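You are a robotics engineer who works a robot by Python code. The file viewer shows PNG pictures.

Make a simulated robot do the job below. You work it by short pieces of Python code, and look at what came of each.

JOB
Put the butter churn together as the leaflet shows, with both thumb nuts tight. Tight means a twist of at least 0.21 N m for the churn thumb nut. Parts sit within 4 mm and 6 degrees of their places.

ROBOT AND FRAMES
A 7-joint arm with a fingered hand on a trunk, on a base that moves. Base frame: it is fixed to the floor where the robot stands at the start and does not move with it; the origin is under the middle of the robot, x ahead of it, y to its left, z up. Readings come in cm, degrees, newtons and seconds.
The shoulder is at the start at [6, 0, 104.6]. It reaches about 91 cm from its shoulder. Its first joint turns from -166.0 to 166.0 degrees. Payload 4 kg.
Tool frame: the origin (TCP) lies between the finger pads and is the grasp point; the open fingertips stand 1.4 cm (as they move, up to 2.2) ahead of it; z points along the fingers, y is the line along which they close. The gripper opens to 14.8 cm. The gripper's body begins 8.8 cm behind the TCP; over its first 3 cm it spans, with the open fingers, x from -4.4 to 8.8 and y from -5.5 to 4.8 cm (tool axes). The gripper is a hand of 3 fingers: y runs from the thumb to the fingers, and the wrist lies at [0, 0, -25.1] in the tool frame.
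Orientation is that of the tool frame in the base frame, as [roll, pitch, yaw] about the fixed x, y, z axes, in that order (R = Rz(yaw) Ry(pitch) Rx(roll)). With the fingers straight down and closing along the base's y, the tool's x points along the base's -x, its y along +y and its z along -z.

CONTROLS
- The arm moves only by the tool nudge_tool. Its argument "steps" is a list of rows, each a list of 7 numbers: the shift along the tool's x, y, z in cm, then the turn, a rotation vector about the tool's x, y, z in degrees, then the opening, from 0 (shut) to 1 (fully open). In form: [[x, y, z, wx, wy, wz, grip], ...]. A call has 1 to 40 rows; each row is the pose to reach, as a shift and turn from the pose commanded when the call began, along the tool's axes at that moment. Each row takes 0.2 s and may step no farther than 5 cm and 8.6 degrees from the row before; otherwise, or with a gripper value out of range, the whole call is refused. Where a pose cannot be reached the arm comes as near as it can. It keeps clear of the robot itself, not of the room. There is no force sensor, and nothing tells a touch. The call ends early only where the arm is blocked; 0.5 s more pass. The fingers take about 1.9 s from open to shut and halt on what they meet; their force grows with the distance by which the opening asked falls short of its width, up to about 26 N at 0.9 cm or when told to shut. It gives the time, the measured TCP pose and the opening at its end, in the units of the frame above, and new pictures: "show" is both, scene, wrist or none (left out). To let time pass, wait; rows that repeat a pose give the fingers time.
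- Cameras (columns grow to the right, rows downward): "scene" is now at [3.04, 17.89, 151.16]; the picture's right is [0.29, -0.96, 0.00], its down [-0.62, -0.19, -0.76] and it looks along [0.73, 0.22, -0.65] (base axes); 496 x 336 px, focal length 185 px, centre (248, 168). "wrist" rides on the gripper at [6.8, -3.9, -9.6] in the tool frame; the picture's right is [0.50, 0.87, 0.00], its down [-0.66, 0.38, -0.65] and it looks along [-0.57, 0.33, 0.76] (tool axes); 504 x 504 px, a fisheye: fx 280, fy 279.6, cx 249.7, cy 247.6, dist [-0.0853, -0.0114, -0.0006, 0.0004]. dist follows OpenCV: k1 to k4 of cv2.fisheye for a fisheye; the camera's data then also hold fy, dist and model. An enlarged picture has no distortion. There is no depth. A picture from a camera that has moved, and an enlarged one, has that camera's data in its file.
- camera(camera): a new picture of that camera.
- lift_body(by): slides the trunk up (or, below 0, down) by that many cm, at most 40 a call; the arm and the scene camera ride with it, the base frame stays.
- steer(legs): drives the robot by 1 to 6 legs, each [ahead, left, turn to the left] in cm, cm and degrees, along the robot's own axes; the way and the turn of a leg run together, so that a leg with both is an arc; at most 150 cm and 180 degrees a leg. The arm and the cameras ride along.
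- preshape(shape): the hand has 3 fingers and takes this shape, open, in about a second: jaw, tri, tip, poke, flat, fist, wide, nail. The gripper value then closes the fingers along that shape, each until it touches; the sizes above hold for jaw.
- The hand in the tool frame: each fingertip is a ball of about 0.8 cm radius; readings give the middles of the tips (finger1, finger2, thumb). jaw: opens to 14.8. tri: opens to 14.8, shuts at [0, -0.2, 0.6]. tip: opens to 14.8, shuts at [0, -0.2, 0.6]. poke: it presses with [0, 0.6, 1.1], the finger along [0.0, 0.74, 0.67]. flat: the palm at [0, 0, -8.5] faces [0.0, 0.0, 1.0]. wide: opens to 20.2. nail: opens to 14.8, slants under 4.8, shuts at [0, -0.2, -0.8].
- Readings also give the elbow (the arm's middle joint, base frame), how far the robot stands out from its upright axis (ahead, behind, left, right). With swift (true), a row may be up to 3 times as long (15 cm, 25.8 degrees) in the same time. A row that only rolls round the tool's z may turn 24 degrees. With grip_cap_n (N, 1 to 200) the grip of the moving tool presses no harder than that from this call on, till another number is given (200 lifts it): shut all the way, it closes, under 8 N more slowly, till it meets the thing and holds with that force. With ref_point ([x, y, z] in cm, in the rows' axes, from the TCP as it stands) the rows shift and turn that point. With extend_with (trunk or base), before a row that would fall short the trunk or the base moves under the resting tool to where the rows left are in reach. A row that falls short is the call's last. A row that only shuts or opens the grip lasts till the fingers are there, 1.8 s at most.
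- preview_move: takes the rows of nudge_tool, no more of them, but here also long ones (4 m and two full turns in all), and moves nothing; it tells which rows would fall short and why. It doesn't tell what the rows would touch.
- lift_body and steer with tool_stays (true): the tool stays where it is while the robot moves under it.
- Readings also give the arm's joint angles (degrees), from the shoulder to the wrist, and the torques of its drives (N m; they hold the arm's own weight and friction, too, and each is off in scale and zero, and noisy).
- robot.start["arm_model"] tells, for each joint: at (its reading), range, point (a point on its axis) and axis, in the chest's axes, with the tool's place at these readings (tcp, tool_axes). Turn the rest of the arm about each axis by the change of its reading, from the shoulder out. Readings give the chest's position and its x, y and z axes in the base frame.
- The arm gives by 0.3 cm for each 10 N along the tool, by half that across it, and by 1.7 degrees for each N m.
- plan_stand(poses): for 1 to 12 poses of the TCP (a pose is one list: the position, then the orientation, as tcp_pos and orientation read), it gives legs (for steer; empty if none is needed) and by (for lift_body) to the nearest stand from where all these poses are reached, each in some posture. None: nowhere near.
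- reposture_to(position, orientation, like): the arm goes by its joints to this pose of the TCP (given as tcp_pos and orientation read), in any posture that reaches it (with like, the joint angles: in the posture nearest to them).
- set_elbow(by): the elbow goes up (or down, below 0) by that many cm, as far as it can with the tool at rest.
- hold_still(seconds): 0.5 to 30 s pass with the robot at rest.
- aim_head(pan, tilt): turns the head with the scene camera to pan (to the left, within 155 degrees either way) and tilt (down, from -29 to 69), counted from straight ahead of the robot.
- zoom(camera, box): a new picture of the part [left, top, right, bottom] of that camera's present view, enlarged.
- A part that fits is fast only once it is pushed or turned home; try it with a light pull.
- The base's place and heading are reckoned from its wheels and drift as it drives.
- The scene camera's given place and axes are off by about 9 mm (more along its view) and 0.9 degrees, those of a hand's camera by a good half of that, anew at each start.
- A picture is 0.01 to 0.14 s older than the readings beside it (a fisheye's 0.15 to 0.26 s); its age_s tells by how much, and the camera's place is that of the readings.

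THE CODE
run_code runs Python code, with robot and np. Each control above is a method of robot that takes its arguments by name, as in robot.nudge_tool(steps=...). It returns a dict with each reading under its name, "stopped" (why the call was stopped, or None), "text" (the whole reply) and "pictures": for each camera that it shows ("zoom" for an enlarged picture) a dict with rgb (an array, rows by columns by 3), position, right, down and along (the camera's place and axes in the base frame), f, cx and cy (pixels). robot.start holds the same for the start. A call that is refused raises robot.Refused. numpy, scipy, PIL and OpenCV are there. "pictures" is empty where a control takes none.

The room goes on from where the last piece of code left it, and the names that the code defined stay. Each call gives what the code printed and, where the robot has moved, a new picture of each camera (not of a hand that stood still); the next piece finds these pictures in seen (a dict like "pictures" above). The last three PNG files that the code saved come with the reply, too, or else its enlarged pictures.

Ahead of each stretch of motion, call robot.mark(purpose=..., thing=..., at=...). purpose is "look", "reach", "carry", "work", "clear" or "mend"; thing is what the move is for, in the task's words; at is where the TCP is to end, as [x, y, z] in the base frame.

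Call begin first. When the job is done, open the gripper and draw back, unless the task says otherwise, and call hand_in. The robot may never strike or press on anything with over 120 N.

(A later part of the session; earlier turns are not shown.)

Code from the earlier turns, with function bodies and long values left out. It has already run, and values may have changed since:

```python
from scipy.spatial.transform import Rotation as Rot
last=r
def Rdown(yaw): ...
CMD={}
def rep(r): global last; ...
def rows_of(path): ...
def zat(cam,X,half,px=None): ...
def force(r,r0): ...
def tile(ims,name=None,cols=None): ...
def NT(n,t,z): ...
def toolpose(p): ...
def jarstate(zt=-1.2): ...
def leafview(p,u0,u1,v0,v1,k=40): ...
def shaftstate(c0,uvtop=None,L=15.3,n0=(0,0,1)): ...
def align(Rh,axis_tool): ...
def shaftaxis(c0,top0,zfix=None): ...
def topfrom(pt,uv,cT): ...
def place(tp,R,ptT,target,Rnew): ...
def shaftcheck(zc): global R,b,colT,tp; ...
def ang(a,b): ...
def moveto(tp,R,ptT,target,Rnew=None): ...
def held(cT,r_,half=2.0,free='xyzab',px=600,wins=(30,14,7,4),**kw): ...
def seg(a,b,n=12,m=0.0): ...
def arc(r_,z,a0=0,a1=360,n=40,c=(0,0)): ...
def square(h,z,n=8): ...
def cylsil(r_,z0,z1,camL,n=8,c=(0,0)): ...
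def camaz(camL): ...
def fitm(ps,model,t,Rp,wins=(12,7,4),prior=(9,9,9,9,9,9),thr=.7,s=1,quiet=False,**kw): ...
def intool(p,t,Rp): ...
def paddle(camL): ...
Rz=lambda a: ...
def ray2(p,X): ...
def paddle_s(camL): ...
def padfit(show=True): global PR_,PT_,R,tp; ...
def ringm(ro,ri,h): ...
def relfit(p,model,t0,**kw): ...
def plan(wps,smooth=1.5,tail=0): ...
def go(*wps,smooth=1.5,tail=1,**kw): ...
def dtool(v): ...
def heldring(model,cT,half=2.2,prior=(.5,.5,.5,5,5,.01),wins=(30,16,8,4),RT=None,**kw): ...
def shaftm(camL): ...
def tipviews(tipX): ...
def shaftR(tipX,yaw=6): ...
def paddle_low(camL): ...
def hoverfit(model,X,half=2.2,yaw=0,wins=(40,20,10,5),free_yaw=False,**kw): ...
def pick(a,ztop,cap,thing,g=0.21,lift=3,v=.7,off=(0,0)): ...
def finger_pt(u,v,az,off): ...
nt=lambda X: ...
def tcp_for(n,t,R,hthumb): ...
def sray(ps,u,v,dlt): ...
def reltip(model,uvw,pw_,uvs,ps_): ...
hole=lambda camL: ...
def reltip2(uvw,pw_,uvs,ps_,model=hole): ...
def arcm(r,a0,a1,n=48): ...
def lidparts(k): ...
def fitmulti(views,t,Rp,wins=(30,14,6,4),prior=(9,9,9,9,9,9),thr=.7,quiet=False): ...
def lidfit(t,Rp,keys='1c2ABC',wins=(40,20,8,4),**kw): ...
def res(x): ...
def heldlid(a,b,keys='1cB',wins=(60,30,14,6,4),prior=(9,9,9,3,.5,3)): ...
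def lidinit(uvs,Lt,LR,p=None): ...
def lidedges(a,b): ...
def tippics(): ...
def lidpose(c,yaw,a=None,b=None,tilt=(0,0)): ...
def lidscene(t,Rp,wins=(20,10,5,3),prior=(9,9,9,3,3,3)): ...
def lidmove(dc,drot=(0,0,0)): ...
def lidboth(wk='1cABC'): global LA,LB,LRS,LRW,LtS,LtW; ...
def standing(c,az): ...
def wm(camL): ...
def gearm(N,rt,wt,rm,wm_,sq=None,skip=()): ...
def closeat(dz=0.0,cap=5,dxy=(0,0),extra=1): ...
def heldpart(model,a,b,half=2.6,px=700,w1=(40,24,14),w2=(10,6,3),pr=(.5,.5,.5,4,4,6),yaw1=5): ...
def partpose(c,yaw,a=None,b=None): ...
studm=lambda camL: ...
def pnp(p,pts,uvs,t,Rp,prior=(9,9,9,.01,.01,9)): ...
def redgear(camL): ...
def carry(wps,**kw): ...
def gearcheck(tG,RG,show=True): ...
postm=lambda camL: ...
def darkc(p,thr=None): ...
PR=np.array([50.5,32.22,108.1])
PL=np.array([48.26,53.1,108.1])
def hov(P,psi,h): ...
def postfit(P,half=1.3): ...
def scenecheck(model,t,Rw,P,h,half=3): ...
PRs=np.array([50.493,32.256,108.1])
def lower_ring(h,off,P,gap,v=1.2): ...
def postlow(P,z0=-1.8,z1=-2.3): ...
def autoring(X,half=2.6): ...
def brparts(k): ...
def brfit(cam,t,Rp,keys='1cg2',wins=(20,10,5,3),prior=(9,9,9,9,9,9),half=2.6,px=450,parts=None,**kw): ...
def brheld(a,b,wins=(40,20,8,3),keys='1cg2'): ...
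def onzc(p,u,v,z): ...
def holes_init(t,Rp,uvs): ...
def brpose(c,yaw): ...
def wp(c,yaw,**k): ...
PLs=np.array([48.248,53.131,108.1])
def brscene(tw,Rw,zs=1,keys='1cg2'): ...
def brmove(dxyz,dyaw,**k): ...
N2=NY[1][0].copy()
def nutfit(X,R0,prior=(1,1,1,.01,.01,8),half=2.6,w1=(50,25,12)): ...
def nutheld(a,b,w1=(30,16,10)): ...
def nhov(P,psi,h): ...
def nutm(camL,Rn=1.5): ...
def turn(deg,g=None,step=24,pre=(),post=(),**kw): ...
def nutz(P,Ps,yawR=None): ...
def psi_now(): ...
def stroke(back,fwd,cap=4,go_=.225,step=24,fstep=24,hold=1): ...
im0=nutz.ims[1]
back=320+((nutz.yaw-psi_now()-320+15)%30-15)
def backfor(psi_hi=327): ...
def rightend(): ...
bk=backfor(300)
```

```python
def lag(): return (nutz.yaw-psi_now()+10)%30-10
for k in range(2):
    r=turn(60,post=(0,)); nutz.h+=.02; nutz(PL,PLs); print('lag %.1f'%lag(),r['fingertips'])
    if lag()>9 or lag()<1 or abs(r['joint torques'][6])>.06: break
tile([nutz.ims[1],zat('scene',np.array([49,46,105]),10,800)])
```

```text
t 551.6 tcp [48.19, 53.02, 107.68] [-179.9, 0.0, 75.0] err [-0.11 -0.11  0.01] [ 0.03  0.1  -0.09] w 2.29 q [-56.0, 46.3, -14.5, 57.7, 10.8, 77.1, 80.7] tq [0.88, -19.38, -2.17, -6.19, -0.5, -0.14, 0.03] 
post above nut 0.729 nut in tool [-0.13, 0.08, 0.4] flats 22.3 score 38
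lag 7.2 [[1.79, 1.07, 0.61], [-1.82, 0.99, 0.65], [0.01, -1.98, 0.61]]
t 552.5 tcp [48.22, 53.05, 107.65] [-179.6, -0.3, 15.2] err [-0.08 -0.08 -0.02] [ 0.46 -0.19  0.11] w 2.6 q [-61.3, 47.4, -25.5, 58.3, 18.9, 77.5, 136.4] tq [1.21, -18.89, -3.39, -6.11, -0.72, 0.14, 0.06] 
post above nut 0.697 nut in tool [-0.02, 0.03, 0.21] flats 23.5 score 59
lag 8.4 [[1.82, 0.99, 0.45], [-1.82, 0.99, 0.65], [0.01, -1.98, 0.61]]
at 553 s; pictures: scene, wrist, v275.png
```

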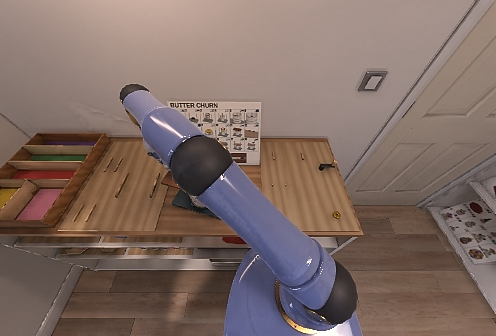

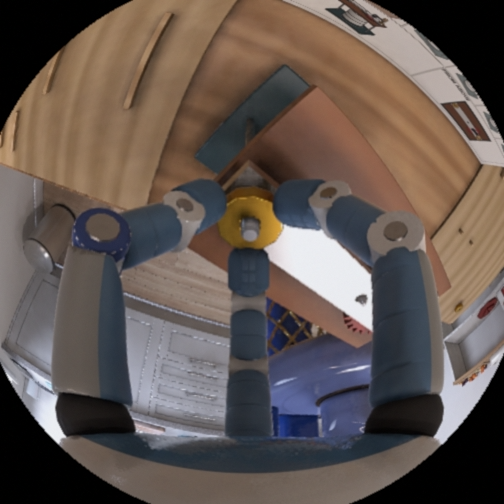

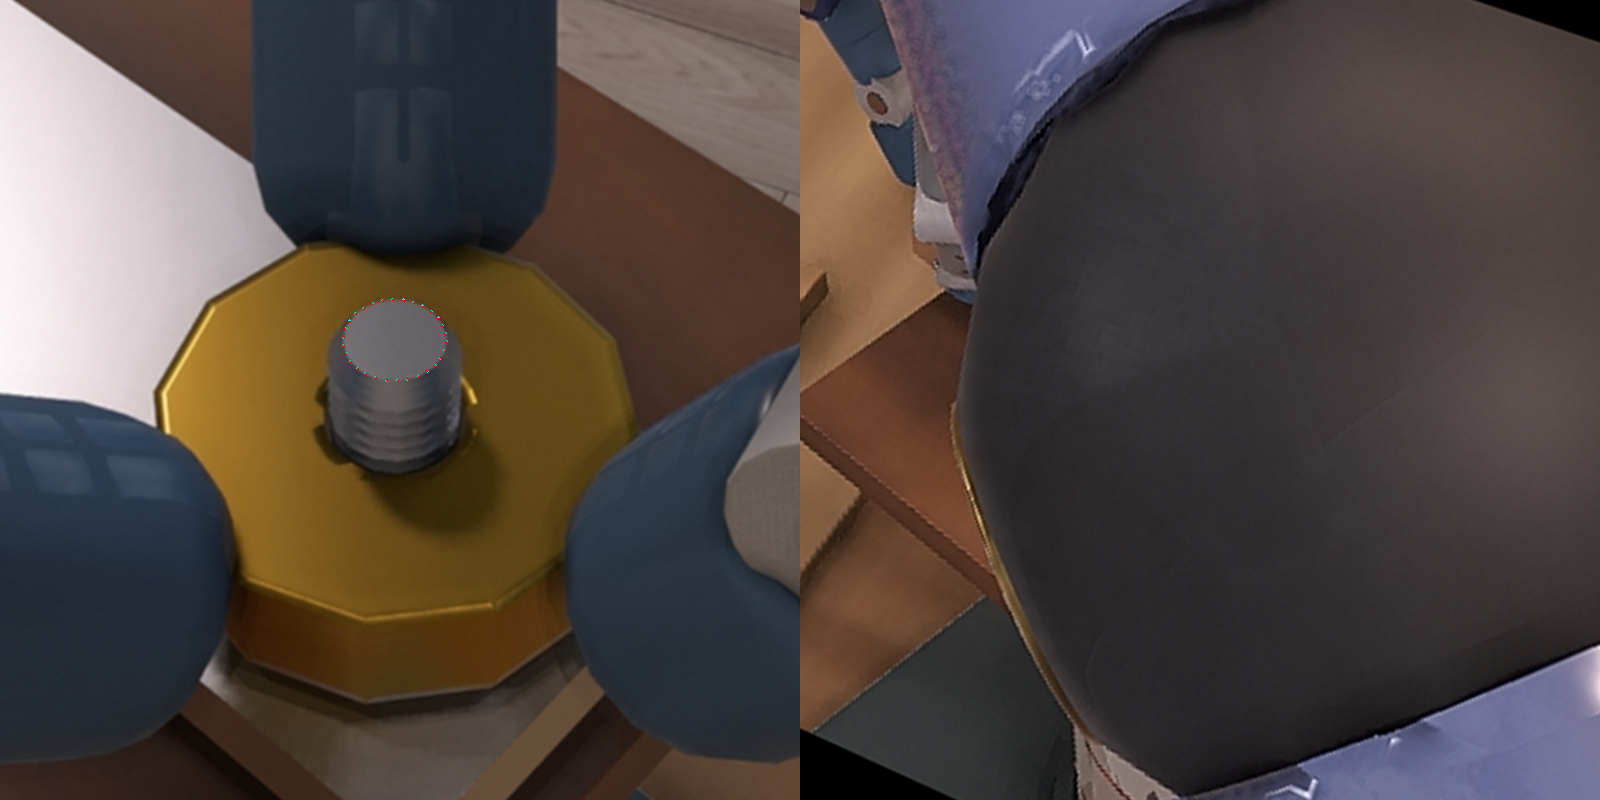

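```python
robot.mark(purpose='clear',thing='thumb nut',at=[48.3,53,112])
r=go(dict(g=.235,T=3),dict(d=[0,0,2.6],v=1.6),dict(p=[49.5,50.5,112.8],R=Rdown(22),v=3))
robot.mark(purpose='reach',thing='thumb nut',at=[63.1,-11.4,88.45])
wps=[dict(p=NT(62,8,113),R=Rdown(62),g=.3),dict(p=NT(57,-22,106),R=Rdown(118)),dict(p=N2+[0,0,6.5],R=Rdown(149)),dict(p=N2+[0,0,2.8],v=1.4)]
t=robot.preview_move(steps=rows_of(plan(wps,tail=2)))['text']; print(t)
if 'every row is in reach' in t:
    r=go(*wps,tail=2)
    a,b,t_,R_=nutfit(N2,Rz(29)); im=fitm.ims[0]
    ts,Rs=brscene(np.array([49.264,42.58,106.027]),Rz(-83.9),keys='cg2')
    tile([im,zat('scene',np.array([49.3,42.7,105]),13,1100)])
```

```text
t 554.6 tcp [49.22, 50.56, 113.04] [180.0, -0.3, 22.0] err [-0.28  0.06  0.24] [ 0.11 -0.28  0.  ] w 3.44 q [-59.6, 41.8, -25.0, 58.4, 16.4, 82.7, 128.5] tq [-0.1, -16.59, -1.88, -6.04, -0.04, 0.01, 0.03] 
every row is in reach
fingertips at the last pose, as now bent (base frame): [[61.9, -9.4, 90.5], [65.7, -11.6, 90.5], [61.9, -13.7, 90.5]]
t 559.4 tcp [63.19, -11.5, 91.04] [179.8, 0.0, 148.9] err [ 0.06 -0.05 -0.16] [ 0.17 -0.1  -0.1 ] w 4.31 q [13.9, 29.4, -26.1, 128.8, 28.8, 27.2, -99.7] tq [0.1, -11.68, -1.47, -2.87, 0.06, -0.03, -0.01] 
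pos [63.152, -11.519, 88.598] rpy [-0.  -0.  28.4] n 83 med 0.45 sd [0.02 0.01 0.03 0.01 0.01 1.24]
in tool [0.17, -0.042, 2.467] axis [-0.01  0.35]
pos [49.289, 42.752, 106.0] rpy [  0.16  -0.03 -83.68] n 111 med 0.45 sd [0.05 0.04 0.09 0.15 0.29 0.11]
1 hole bottom - post top [-0.113, 0.057, -2.885]
2 hole bottom - post top [-0.046, 0.059, -2.875]
at 559 s; pictures: scene, wrist, v276.png
```

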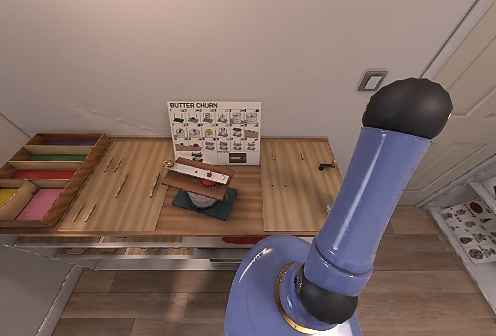

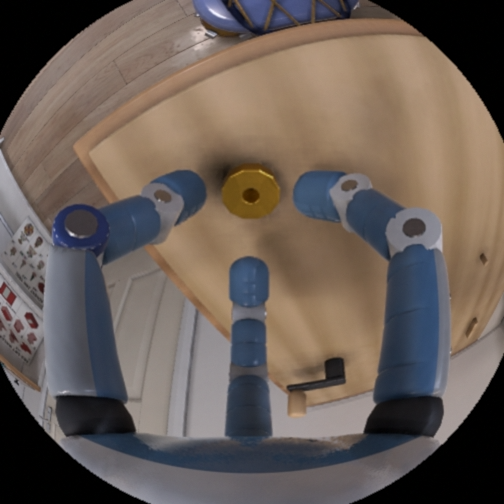

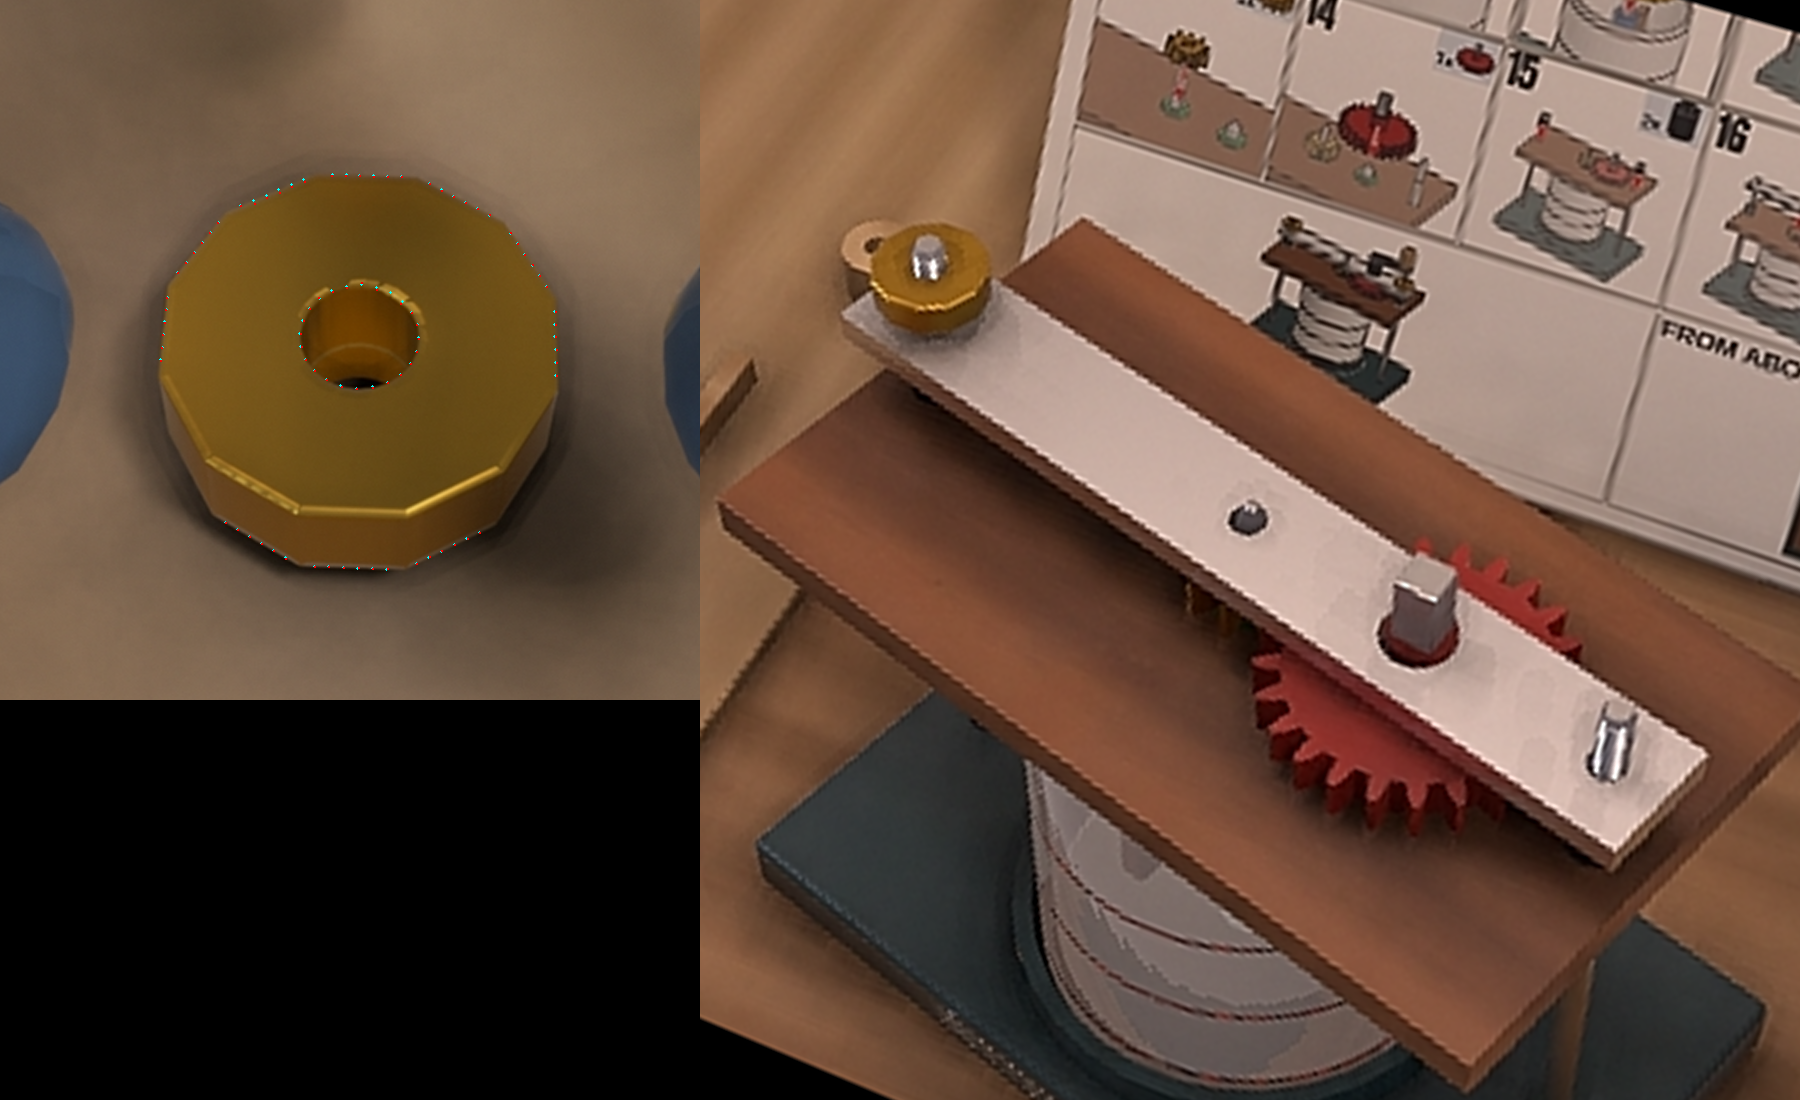

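```python
dxy=CMD['R'].apply([a[0]-.05,a[1],0])
r=go(dict(d=dxy+[0,0,-1.1],v=1.4),dict(d=[0,0,-1.25],g=.25,v=1.0),tail=2)
a,b,t_,R_=nutfit(t_,R_,w1=(30,16,10)); im=fitm.ims[0]
if -.2<a[2]<.4 and np.hypot(*a[:2])<.3:
    r=closeat(dz=float(a[2]-0.0),cap=5,dxy=(a[0],a[1]))
    robot.mark(purpose='carry',thing='thumb nut',at=[50.5,32.26,107.9])
    r=go(dict(d=[0,0,2.5],v=1.2),tail=2)
    a,b,t_,R_=nutheld(np.array([0,0,0.0]),b)
tile([im,fitm.ims[0]])
```

```text
t 560.7 tcp [63.06, -11.62, 88.81] [179.8, 0.0, 148.9] err [ 0.05 -0.2  -0.04] [ 0.17 -0.1  -0.1 ] w 3.54 q [17.2, 32.6, -22.3, 129.1, 31.7, 23.5, -102.4] tq [0.21, -12.38, -1.4, -2.68, -0.03, 0.01, -0.02] 
pos [62.966, -11.444, 88.533] rpy [ 0.   -0.   28.84] n 78 med 0.42 sd [0.02 0.01 0.03 0.01 0.01 1.27]
in tool [0.031, 0.071, 0.177] axis [-0.01  0.26]
t 562.1 tcp [62.98, -11.58, 88.63] [179.8, 0.0, 148.9] err [-0.04 -0.23 -0.04] [ 0.17 -0.1  -0.1 ] w 2.52 q [17.3, 32.7, -22.1, 129.2, 31.8, 23.2, -102.5] tq [0.13, -11.97, -1.45, -2.89, -0.01, 0.01, -0.01] 
tips [[1.8, 0.93, 0.59], [-1.74, 1.0, 0.6], [0.02, -2.0, 0.63]]
t 563.4 tcp [62.88, -11.5, 91.17] [179.8, 0.0, 148.9] err [-0.14 -0.15 -0.  ] [ 0.17 -0.1  -0.1 ] w 2.44 q [14.2, 28.8, -25.7, 129.4, 28.2, 26.9, -99.2] tq [0.34, -10.98, -1.38, -3.41, 0.03, -0.03, -0.03] 
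pos [63.019, -11.52, 91.127] rpy [ 0.01 -1.1  28.33] n 67 med 0.43 sd [0.03 0.01 0.04 0.79 0.82 1.57]
in tool [-0.097, 0.014, 0.024] axis [ 0.52 -0.56]
at 563 s; pictures: scene, wrist, v277.png
```

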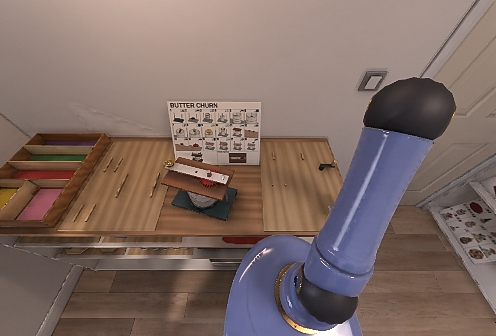

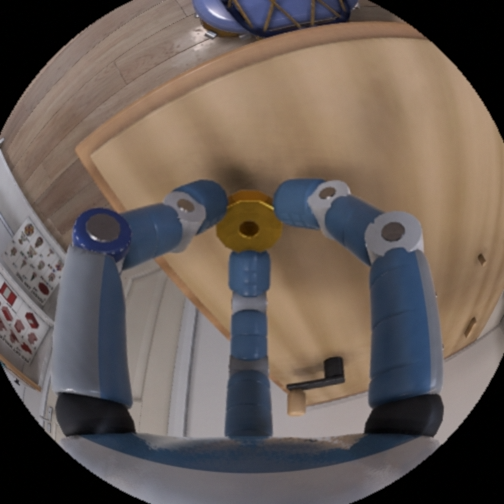

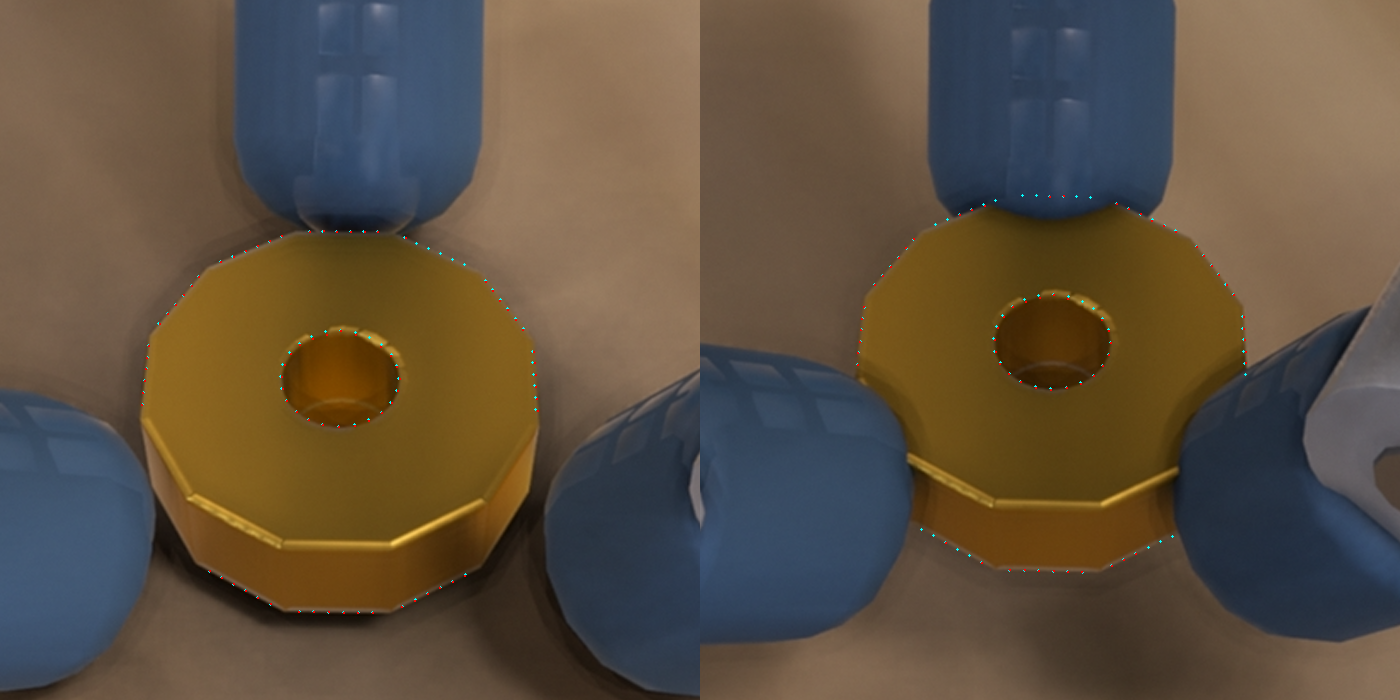

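```python
a0=a.copy()
wps=[dict(p=NT(56,-32,97),R=Rdown(165),v=3),dict(p=NT(60,-16,107),R=Rdown(220)),dict(p=NT(60,1,113),R=Rdown(272)),dict(p=nhov(PR,305,3.2),R=Rdown(305),v=3),dict(p=nhov(PR,305,2.6),v=.6)]
t=robot.preview_move(steps=rows_of(plan(wps,tail=2)))['text']; print(t)
if 'every row is in reach' in t:
    r=go(*wps,tail=2,grip_cap_n=4)
    a,b,t_,R_=nutheld(a,b); im=fitm.ims[0]; print(a-a0)
    tR=postfit(PR); dw=t_+R_.apply([0,0,-1.4])-tR; print('wrist bottom-post',dw)
    ds=scenecheck(nutm,t_,R_,PRs,1.4)
    tile([im,postfit.im,scenecheck.im])
```

```text
every row is in reach
fingertips at the last pose, as now bent (base frame): [[50.8, 30.0, 111.5], [48.7, 32.9, 111.5], [52.2, 33.2, 111.5]]
t 568.7 tcp [50.5, 32.08, 112.01] [180.0, 0.1, -54.9] err [-0.09 -0.07 -0.11] [0.08 0.06 0.1 ] w 2.41 q [-29.6, 11.4, 7.5, 104.7, -1.4, 64.0, -155.3] tq [0.4, -10.5, 0.06, -5.99, 0.04, -0.09, -0.01] 
pos [50.338, 32.22, 112.051] rpy [   2.96   -1.36 -174.19] n 65 med 0.54 sd [0.02 0.01 0.04 0.9  0.98 1.74]
in tool [-0.158, 0.035, 0.172] axis [-2.22 -2.53]
[-0.06  0.02  0.15]
pos [50.321, 32.324, 108.1] rpy [ 0. -0. -0.] n 28 med 0.78 sd [0.01 0.01 0.01 0.01 0.01 0.01]
wrist bottom-post [-0.01 -0.18  2.55]
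scene: bottom-post [-0.051, -0.165, 2.553]
at 569 s; pictures: scene, wrist, v278.png
```

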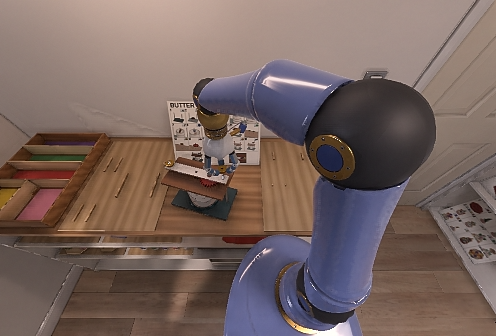

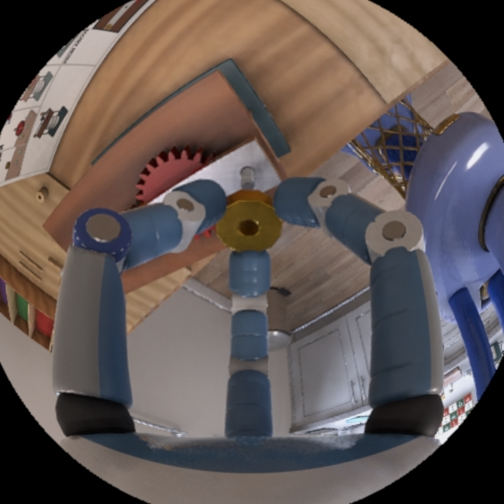

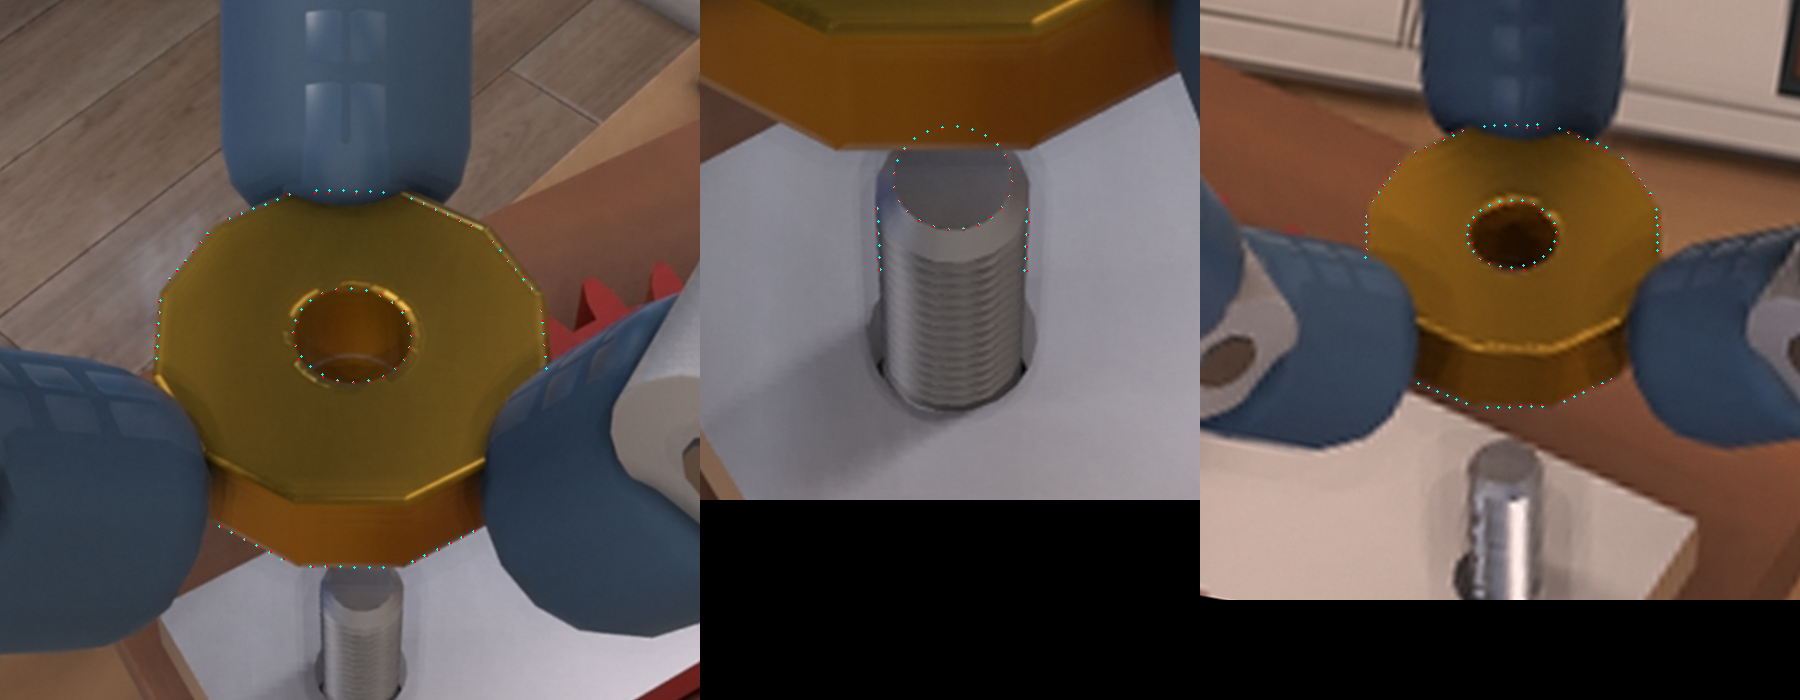

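```python
tp,R=toolpose(nutfit.p); bot=a+b.apply([0,0,-1.4]); bw=tp+R.apply(bot)
Rf=align(R,b.apply([0,0,1.])); Rn=Rot.from_rotvec(.7*(Rf*R.inv()).as_rotvec())*R
p,Rc=place(tp,R,bot,[bw[0]+.03,bw[1]+.16,bw[2]-1.3],Rn)
r=go(dict(p=p,R=Rc,v=1.0),dict(d=[0,0,-.95],v=.6),tail=2,grip_cap_n=3.5)
a,b,t_,R_=nutheld(a,b,w1=(14,10,8)); im=fitm.ims[0]
ds=scenecheck(nutm,t_,R_,PRs,1.4)
pp=zat('wrist',PR+[0,0,-1],1.8,600)
tile([im,scenecheck.im,pp])
```

```text
t 570.2 tcp [50.55, 32.09, 109.93] [-178.1, 1.6, -54.9] err [-0.05 -0.16  0.06] [0.24 0.1  0.08] w 2.38 q [-29.1, 11.4, 7.6, 108.9, -1.0, 57.5, -155.8] tq [0.02, -10.88, 0.23, -5.93, -0.04, -0.03, -0.01] 
pos [50.535, 32.334, 109.67] rpy [   1.06   -0.15 -172.76] n 54 med 0.52 sd [0.03 0.02 0.05 1.05 0.97 1.77]
in tool [-0.142, 0.035, 0.149] axis [-2.34 -2.48]
scene: bottom-post [0.163, 0.029, 0.17]
at 570 s; pictures: scene, wrist, v279.png
```

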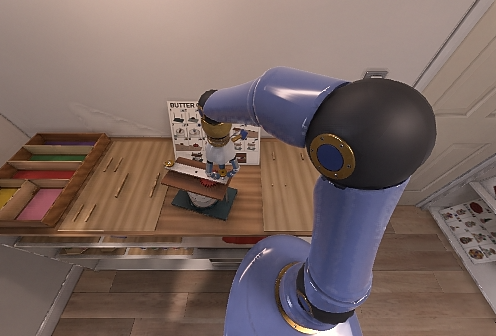

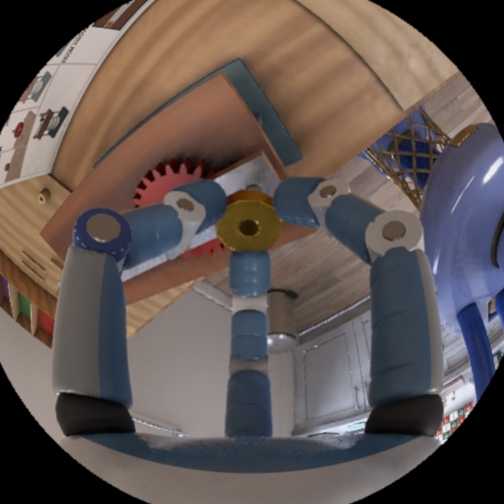

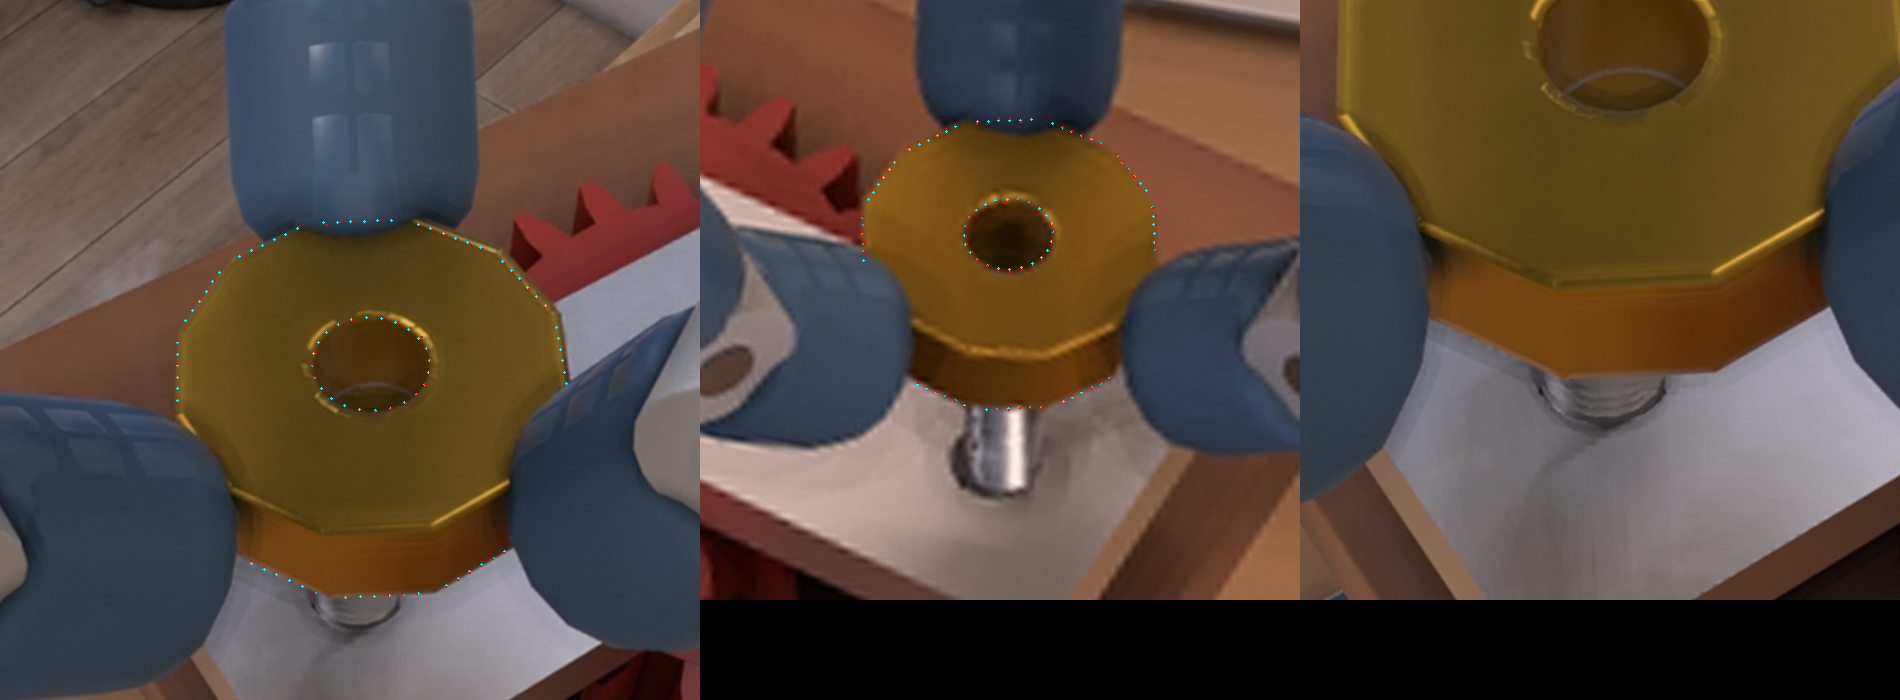

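```python
r1=last; a0=a.copy()
r=go(dict(d=[-.14,-.03,0],T=1.5),dict(d=[0,0,-.7],v=.2),tail=1); print(force(r,r1))
a,b,t_,R_=nutheld(a,b,w1=(24,14,8)); print(a-a0)
ds=scenecheck(nutm,t_,R_,PRs,1.4)
if abs(a[2]-a0[2])<.12 and ds[2]<-.25:
    # straighten the hand as the post guides the nut
    Rc=Rdown(psi_now()); dz=107.72-(CMD['p'][2]+(t_[2]-last['tcp_pos'][2]+a[2])*0)
    p=CMD['p']+CMD['R'].apply(a+[0,0,.7])-Rc.apply(a+[0,0,.7]); p[2]=107.95
    r=go(dict(p=p,R=Rc,v=.3),tail=1); print(force(r,r1))
    a,b,t_,R_=nutheld(a,b,w1=(24,14,8)); print(a-a0)
    ds=scenecheck(nutm,t_,R_,PRs,1.4)
tile([nutfit.p,scenecheck.im])
```

```text
t 571.9 tcp [50.51, 32.15, 109.17] [-178.1, 1.6, -54.9] err [ 0.05 -0.07 -0.  ] [0.24 0.1  0.08] w 2.38 q [-29.2, 11.7, 7.7, 109.8, -1.1, 56.3, -155.5] tq [-0.12, -10.57, 0.45, -5.63, 0.14, -0.07, -0.01] 
[ 0.55 -0.52  1.01]
pos [50.285, 32.178, 109.05] rpy [   0.91    1.3  -173.66] n 58 med 0.46 sd [0.03 0.01 0.05 0.95 1.13 1.57]
in tool [-0.135, 0.051, 0.139] axis [-2.91 -1.17]
[ 0.01  0.02 -0.01]
scene: bottom-post [-0.012, -0.026, -0.45]
t 573.4 tcp [50.57, 32.1, 107.98] [-179.7, 0.3, -54.9] err [ 0.1  -0.15  0.03] [ 0.42 -0.07  0.08] w 2.52 q [-32.5, 13.8, 4.2, 109.1, -1.0, 56.7, -155.7] tq [0.45, -11.25, -0.21, -5.43, -0.27, 0.09, 0.01] 
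[-0.61  1.08  0.12]
pos [50.381, 32.177, 107.989] rpy [   4.12    3.31 -174.68] n 61 med 0.58 sd [0.02 0.01 0.04 0.98 0.98 1.57]
in tool [-0.131, -0.005, -0.019] axis [-5.49  0.48]
[ 0.01 -0.04 -0.17]
scene: bottom-post [0.048, -0.119, -1.505]
at 573 s; pictures: scene, wrist, v280.png
```

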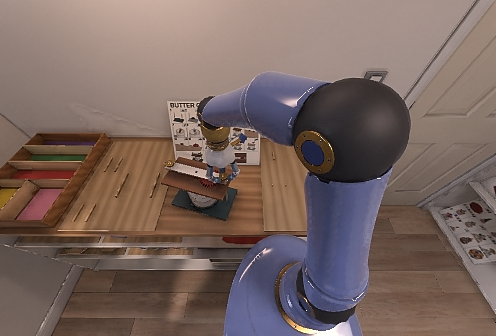

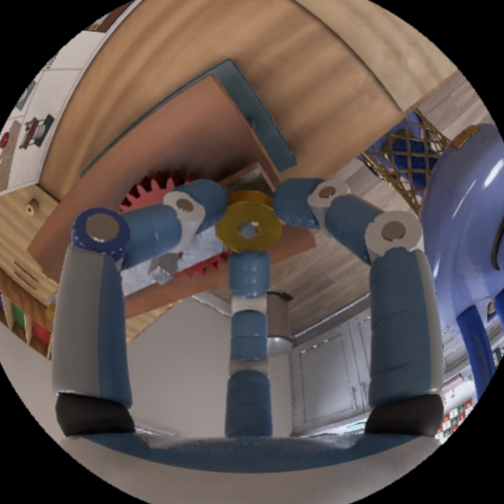

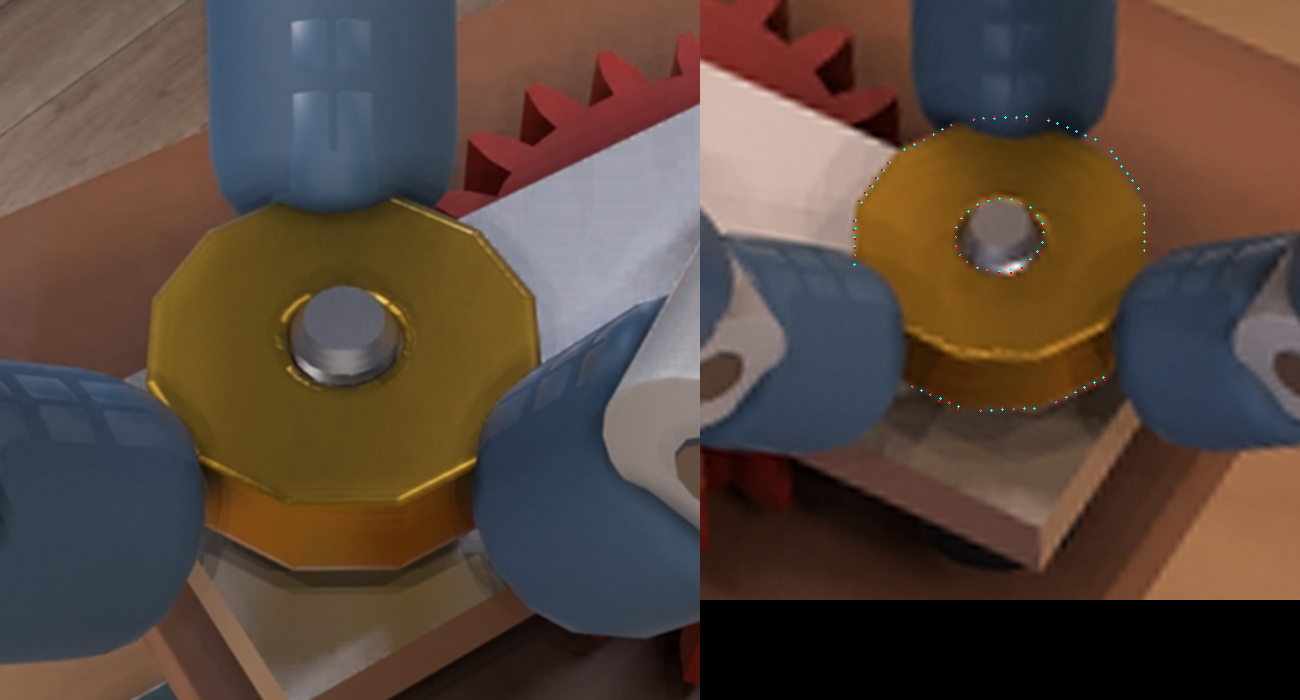

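```python
robot.mark(purpose='work',thing='thumb nut',at=[50.45,32.28,107.7])
r=go(dict(d=CMD['R'].apply([-.09,0,0])+[0,0,-.22],T=2),tail=1); print(force(r,r1))
nutz.z=-.12; nutz.h=.17; nutz(PR,PRs); im0=nutz.ims[1]
r=turn(300,post=(0,)); print(r['fingertips'],force(r,r1))
nutz.h+=.1; nutz(PR,PRs); print('lag %.1f'%lag()); tile([im0,nutz.ims[1]])
```

```text
t 574.6 tcp [50.55, 32.21, 107.96] [-179.7, 0.2, -54.9] err [ 0.14 -0.11  0.23] [ 0.34 -0.13  0.08] w 2.53 q [-32.6, 14.0, 4.3, 109.0, -1.1, 56.6, -155.4] tq [-0.68, -10.07, 0.83, -5.26, 0.4, -0.33, 0.01] 
[ 1.07 -1.91  3.08]
post above nut 0.199 nut in tool [-0.07, 0.04, -0.03] flats 4.7 score 59
t 577.7 tcp [50.46, 32.22, 107.8] [-179.9, -0.1, 4.6] err [ 0.05 -0.1   0.07] [ 0.11 -0.09 -0.42] w 2.45 q [-70.9, 17.9, -40.6, 108.8, 13.6, 58.1, 132.1] tq [-1.68, -8.53, -0.13, -4.16, 0.67, 0.47, 0.04] 
[[1.92, 0.97, 0.61], [-1.71, 1.11, 0.65], [0.02, -2.0, 0.63]] [ 2.66 -0.04  4.42]
post above nut 0.369 nut in tool [-0.1, 0.12, 0.18] flats 8.4 score 42
lag 3.4
at 578 s; pictures: scene, wrist, v281.png
```

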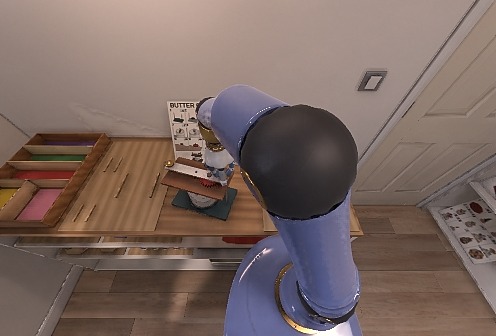

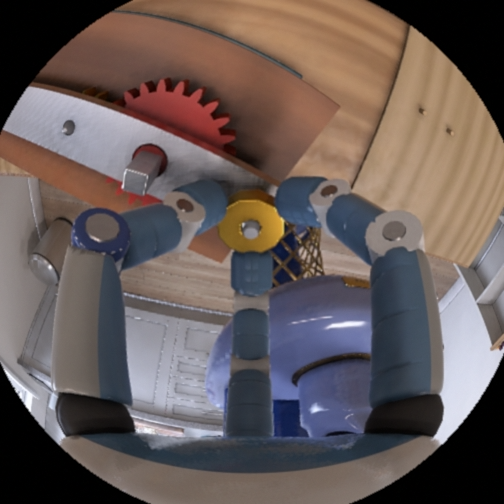

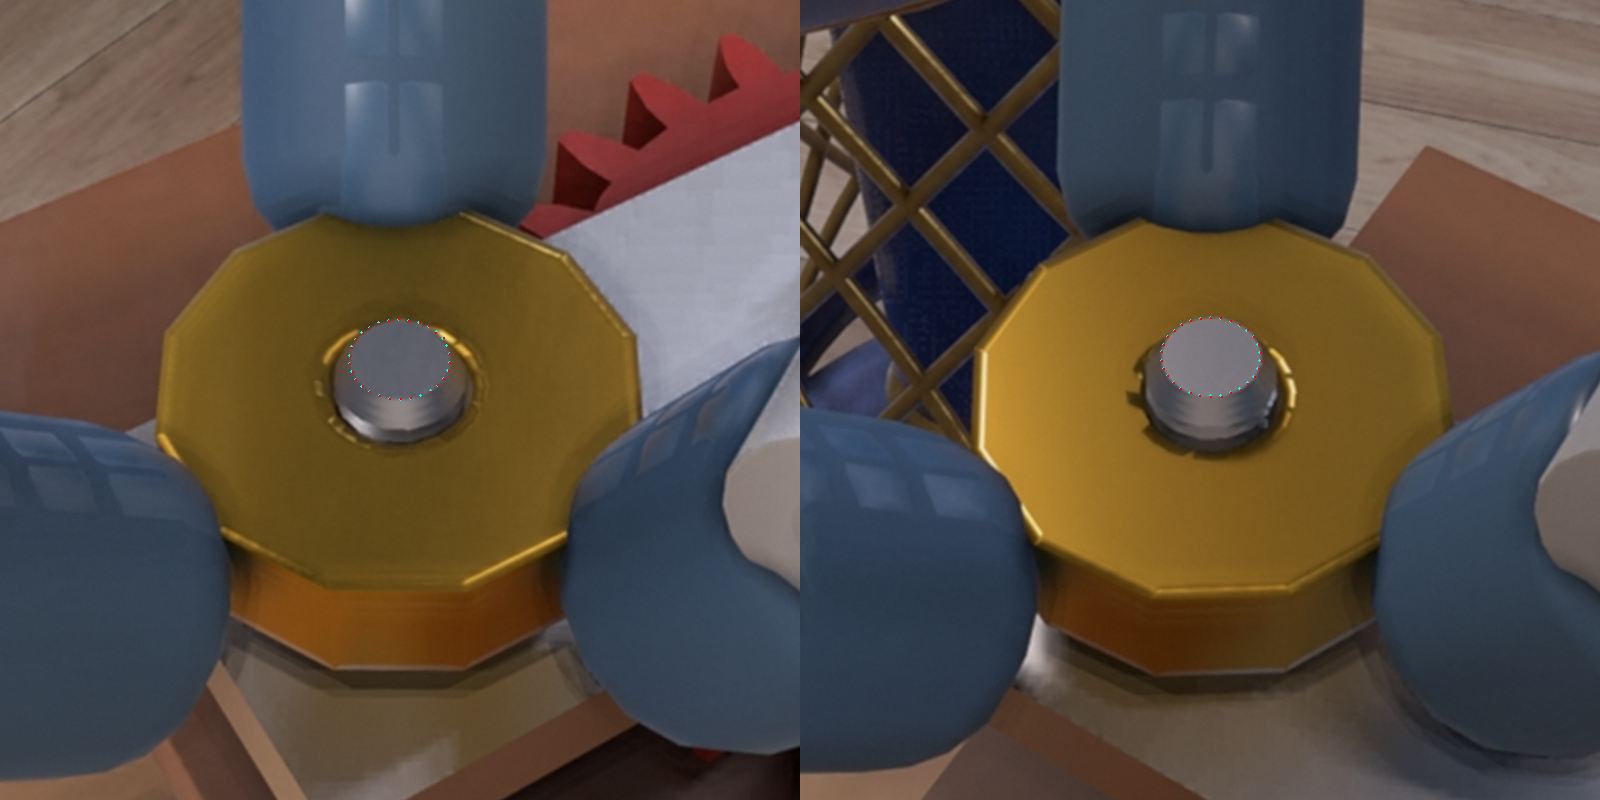

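```python
def stroke(back,fwd,cap=4,go_=.22,step=24,fstep=24,hold=1,sh=(0,0,0)):
    nb=int(np.ceil(back/step)); nf=int(np.ceil(fwd/fstep)); s=[float(x) for x in sh]
    rows=[[0,0,0,0,0,0,go_]]+([s+[0,0,0,go_]] if any(s) else [])+[s+[0,0,float(-x),go_] for x in np.linspace(0,back,nb+1)[1:]]+[s+[0,0,float(-back),0.]]*2
    rows+=[s+[0,0,float(x-back),0.] for x in (np.linspace(0,fwd,nf+1)[1:] if fwd else [])]+[s+[0,0,float(fwd-back),0.]]*hold
    t=robot.preview_move(steps=rows)['text']
    if 'every row is in reach' not in t: print(t); return None
    r=robot.nudge_tool(steps=rows,grip_cap_n=cap); CMD['p']=CMD['p']+CMD['R'].apply(s); CMD['R']=CMD['R']*Rot.from_rotvec([0,0,np.radians(fwd-back)]); CMD['g']=0.; rep(r); print(r['fingertips'])
    if r['stopped']: print(r['text'])
    return r
ims=[]; nutz.h=.3; nutz.z=0.0
for k in range(3):
    bk=backfor(305); r=stroke(bk,bk+(psi_now()-(-5)) if False else 310,sh=(0,0,.1) if k==0 else (0,0,0))
    if r is None or r['stopped']: break
    nutz.h+=.105; nutz.z+=.1 if k else 0; nutz(PR,PRs); print('back %.0f lag %.1f'%(bk,lag())); ims.append(nutz.ims[1].resize((600,600)))
    if nutz.h>.6 or lag()>12: break
tile(ims)
```

```text
t 585.6 tcp [50.4, 32.29, 107.61] [-179.9, 0.0, -1.5] err [-0.01 -0.03 -0.02] [ 0.1  -0.    0.09] w 2.45 q [-70.5, 17.9, -40.2, 109.1, 13.6, 57.7, 138.1] tq [0.01, -10.8, -1.37, -6.02, 0.07, -0.24, -0.03] 
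[[1.86, 0.99, 0.67], [-1.82, 1.03, 0.58], [0.02, -2.0, 0.63]]
post above nut 0.407 nut in tool [0.03, 0.02, -0.1] flats 2.4 score 48
back 303 lag 4.0
t 593.4 tcp [50.44, 32.3, 107.59] [-180.0, 0.2, -7.9] err [ 0.03 -0.02 -0.04] [ 0.03  0.2  -0.28] w 2.27 q [-72.8, 18.6, -43.2, 109.0, 15.0, 58.1, 143.1] tq [-1.21, -10.42, -0.95, -5.51, 0.31, 0.71, 0.05] 
[[1.86, 0.99, 0.67], [-1.68, 1.04, 0.64], [0.02, -2.0, 0.63]]
post above nut 0.510 nut in tool [-0.02, 0.02, -0.0] flats 29.0 score 52
back 304 lag 6.7
t 601.1 tcp [50.34, 32.23, 107.49] [-179.9, 0.1, -11.2] err [-0.07 -0.09 -0.14] [ 0.12  0.08 -0.25] w 2.56 q [-73.0, 18.6, -43.4, 109.3, 15.1, 57.8, 146.4] tq [-0.51, -10.45, -1.2, -6.39, 0.21, 0.06, 0.01] 
[[1.74, 1.1, 0.68], [-1.68, 1.04, 0.64], [0.02, -2.0, 0.63]]
post above nut 0.614 nut in tool [0.05, -0.04, 0.05] flats 25.2 score 52
back 307 lag 6.2
at 601 s; pictures: scene, wrist, v282.png
```

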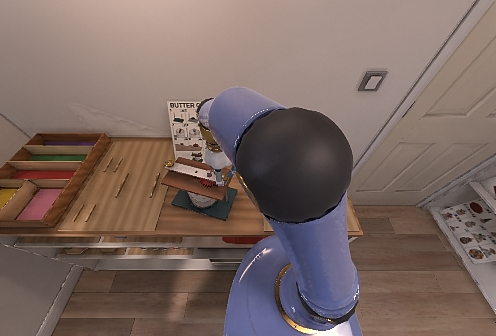

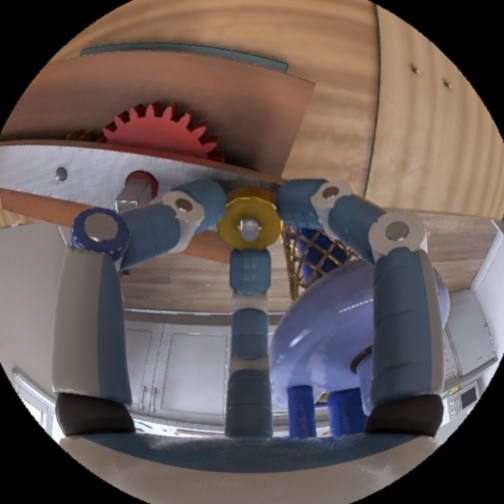

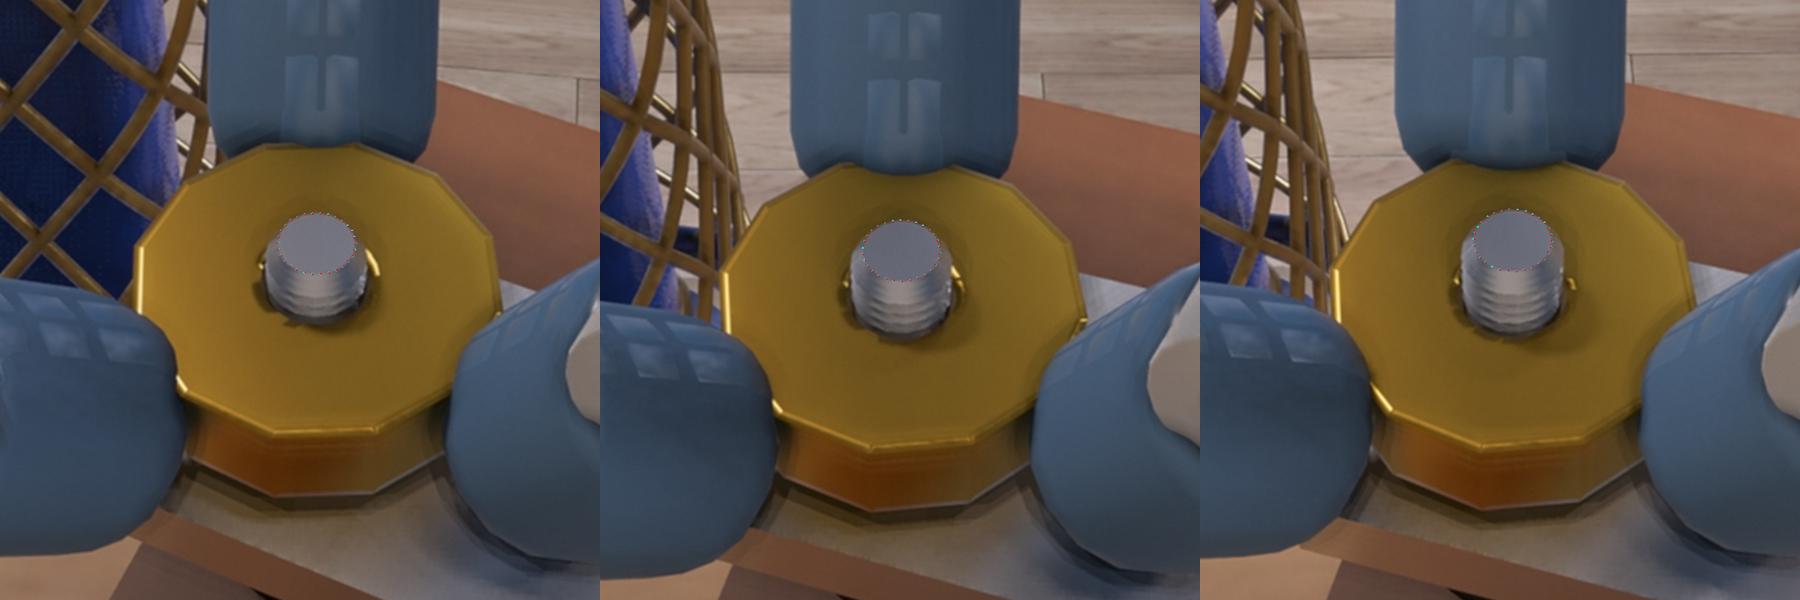

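```python
bk=backfor(305); r=stroke(bk,220,cap=10); nutz.h+=.07; nutz(PR,PRs); print('lag %.1f'%lag())
for k in range(3):
    r=turn(30,post=(0,)); nutz.h+=.005; nutz(PR,PRs); print('lag %.1f'%lag(),'tq7',r['joint torques'][6],r['fingertips'])
    if abs(r['joint torques'][6])>.12: break
tile([nutz.ims[1]])
```

```text
t 608.1 tcp [50.37, 32.07, 107.62] [-179.8, -0.1, 75.1] err [-0.04 -0.25 -0.01] [ 0.15  0.17 -0.1 ] w 2.46 q [-59.2, 15.8, -26.7, 109.1, 8.7, 56.9, 65.8] tq [-0.53, -12.06, -0.47, -7.25, 0.58, -0.81, 0.08] 
[[1.78, 0.9, 0.46], [-1.58, 1.07, 0.6], [0.02, -2.0, 0.63]]
post above nut 0.722 nut in tool [0.01, 0.07, 0.2] flats 21.9 score 38
lag 6.7
t 609.0 tcp [50.35, 32.11, 107.48] [179.9, -0.2, 45.3] err [-0.06 -0.21 -0.15] [ 0.07 -0.21  0.1 ] w 2.43 q [-63.0, 16.3, -30.9, 109.3, 9.8, 56.9, 94.7] tq [0.12, -11.54, -1.6, -7.25, 0.24, -0.85, 0.16] 
post above nut 0.785 nut in tool [-0.04, 0.13, 0.32] flats 25.7 score 33
lag 10.5 tq7 0.16 [[1.81, 0.84, 0.57], [-1.57, 0.99, 0.66], [-0.07, -1.81, 0.51]]
at 609 s; pictures: scene, wrist, v283.png
```

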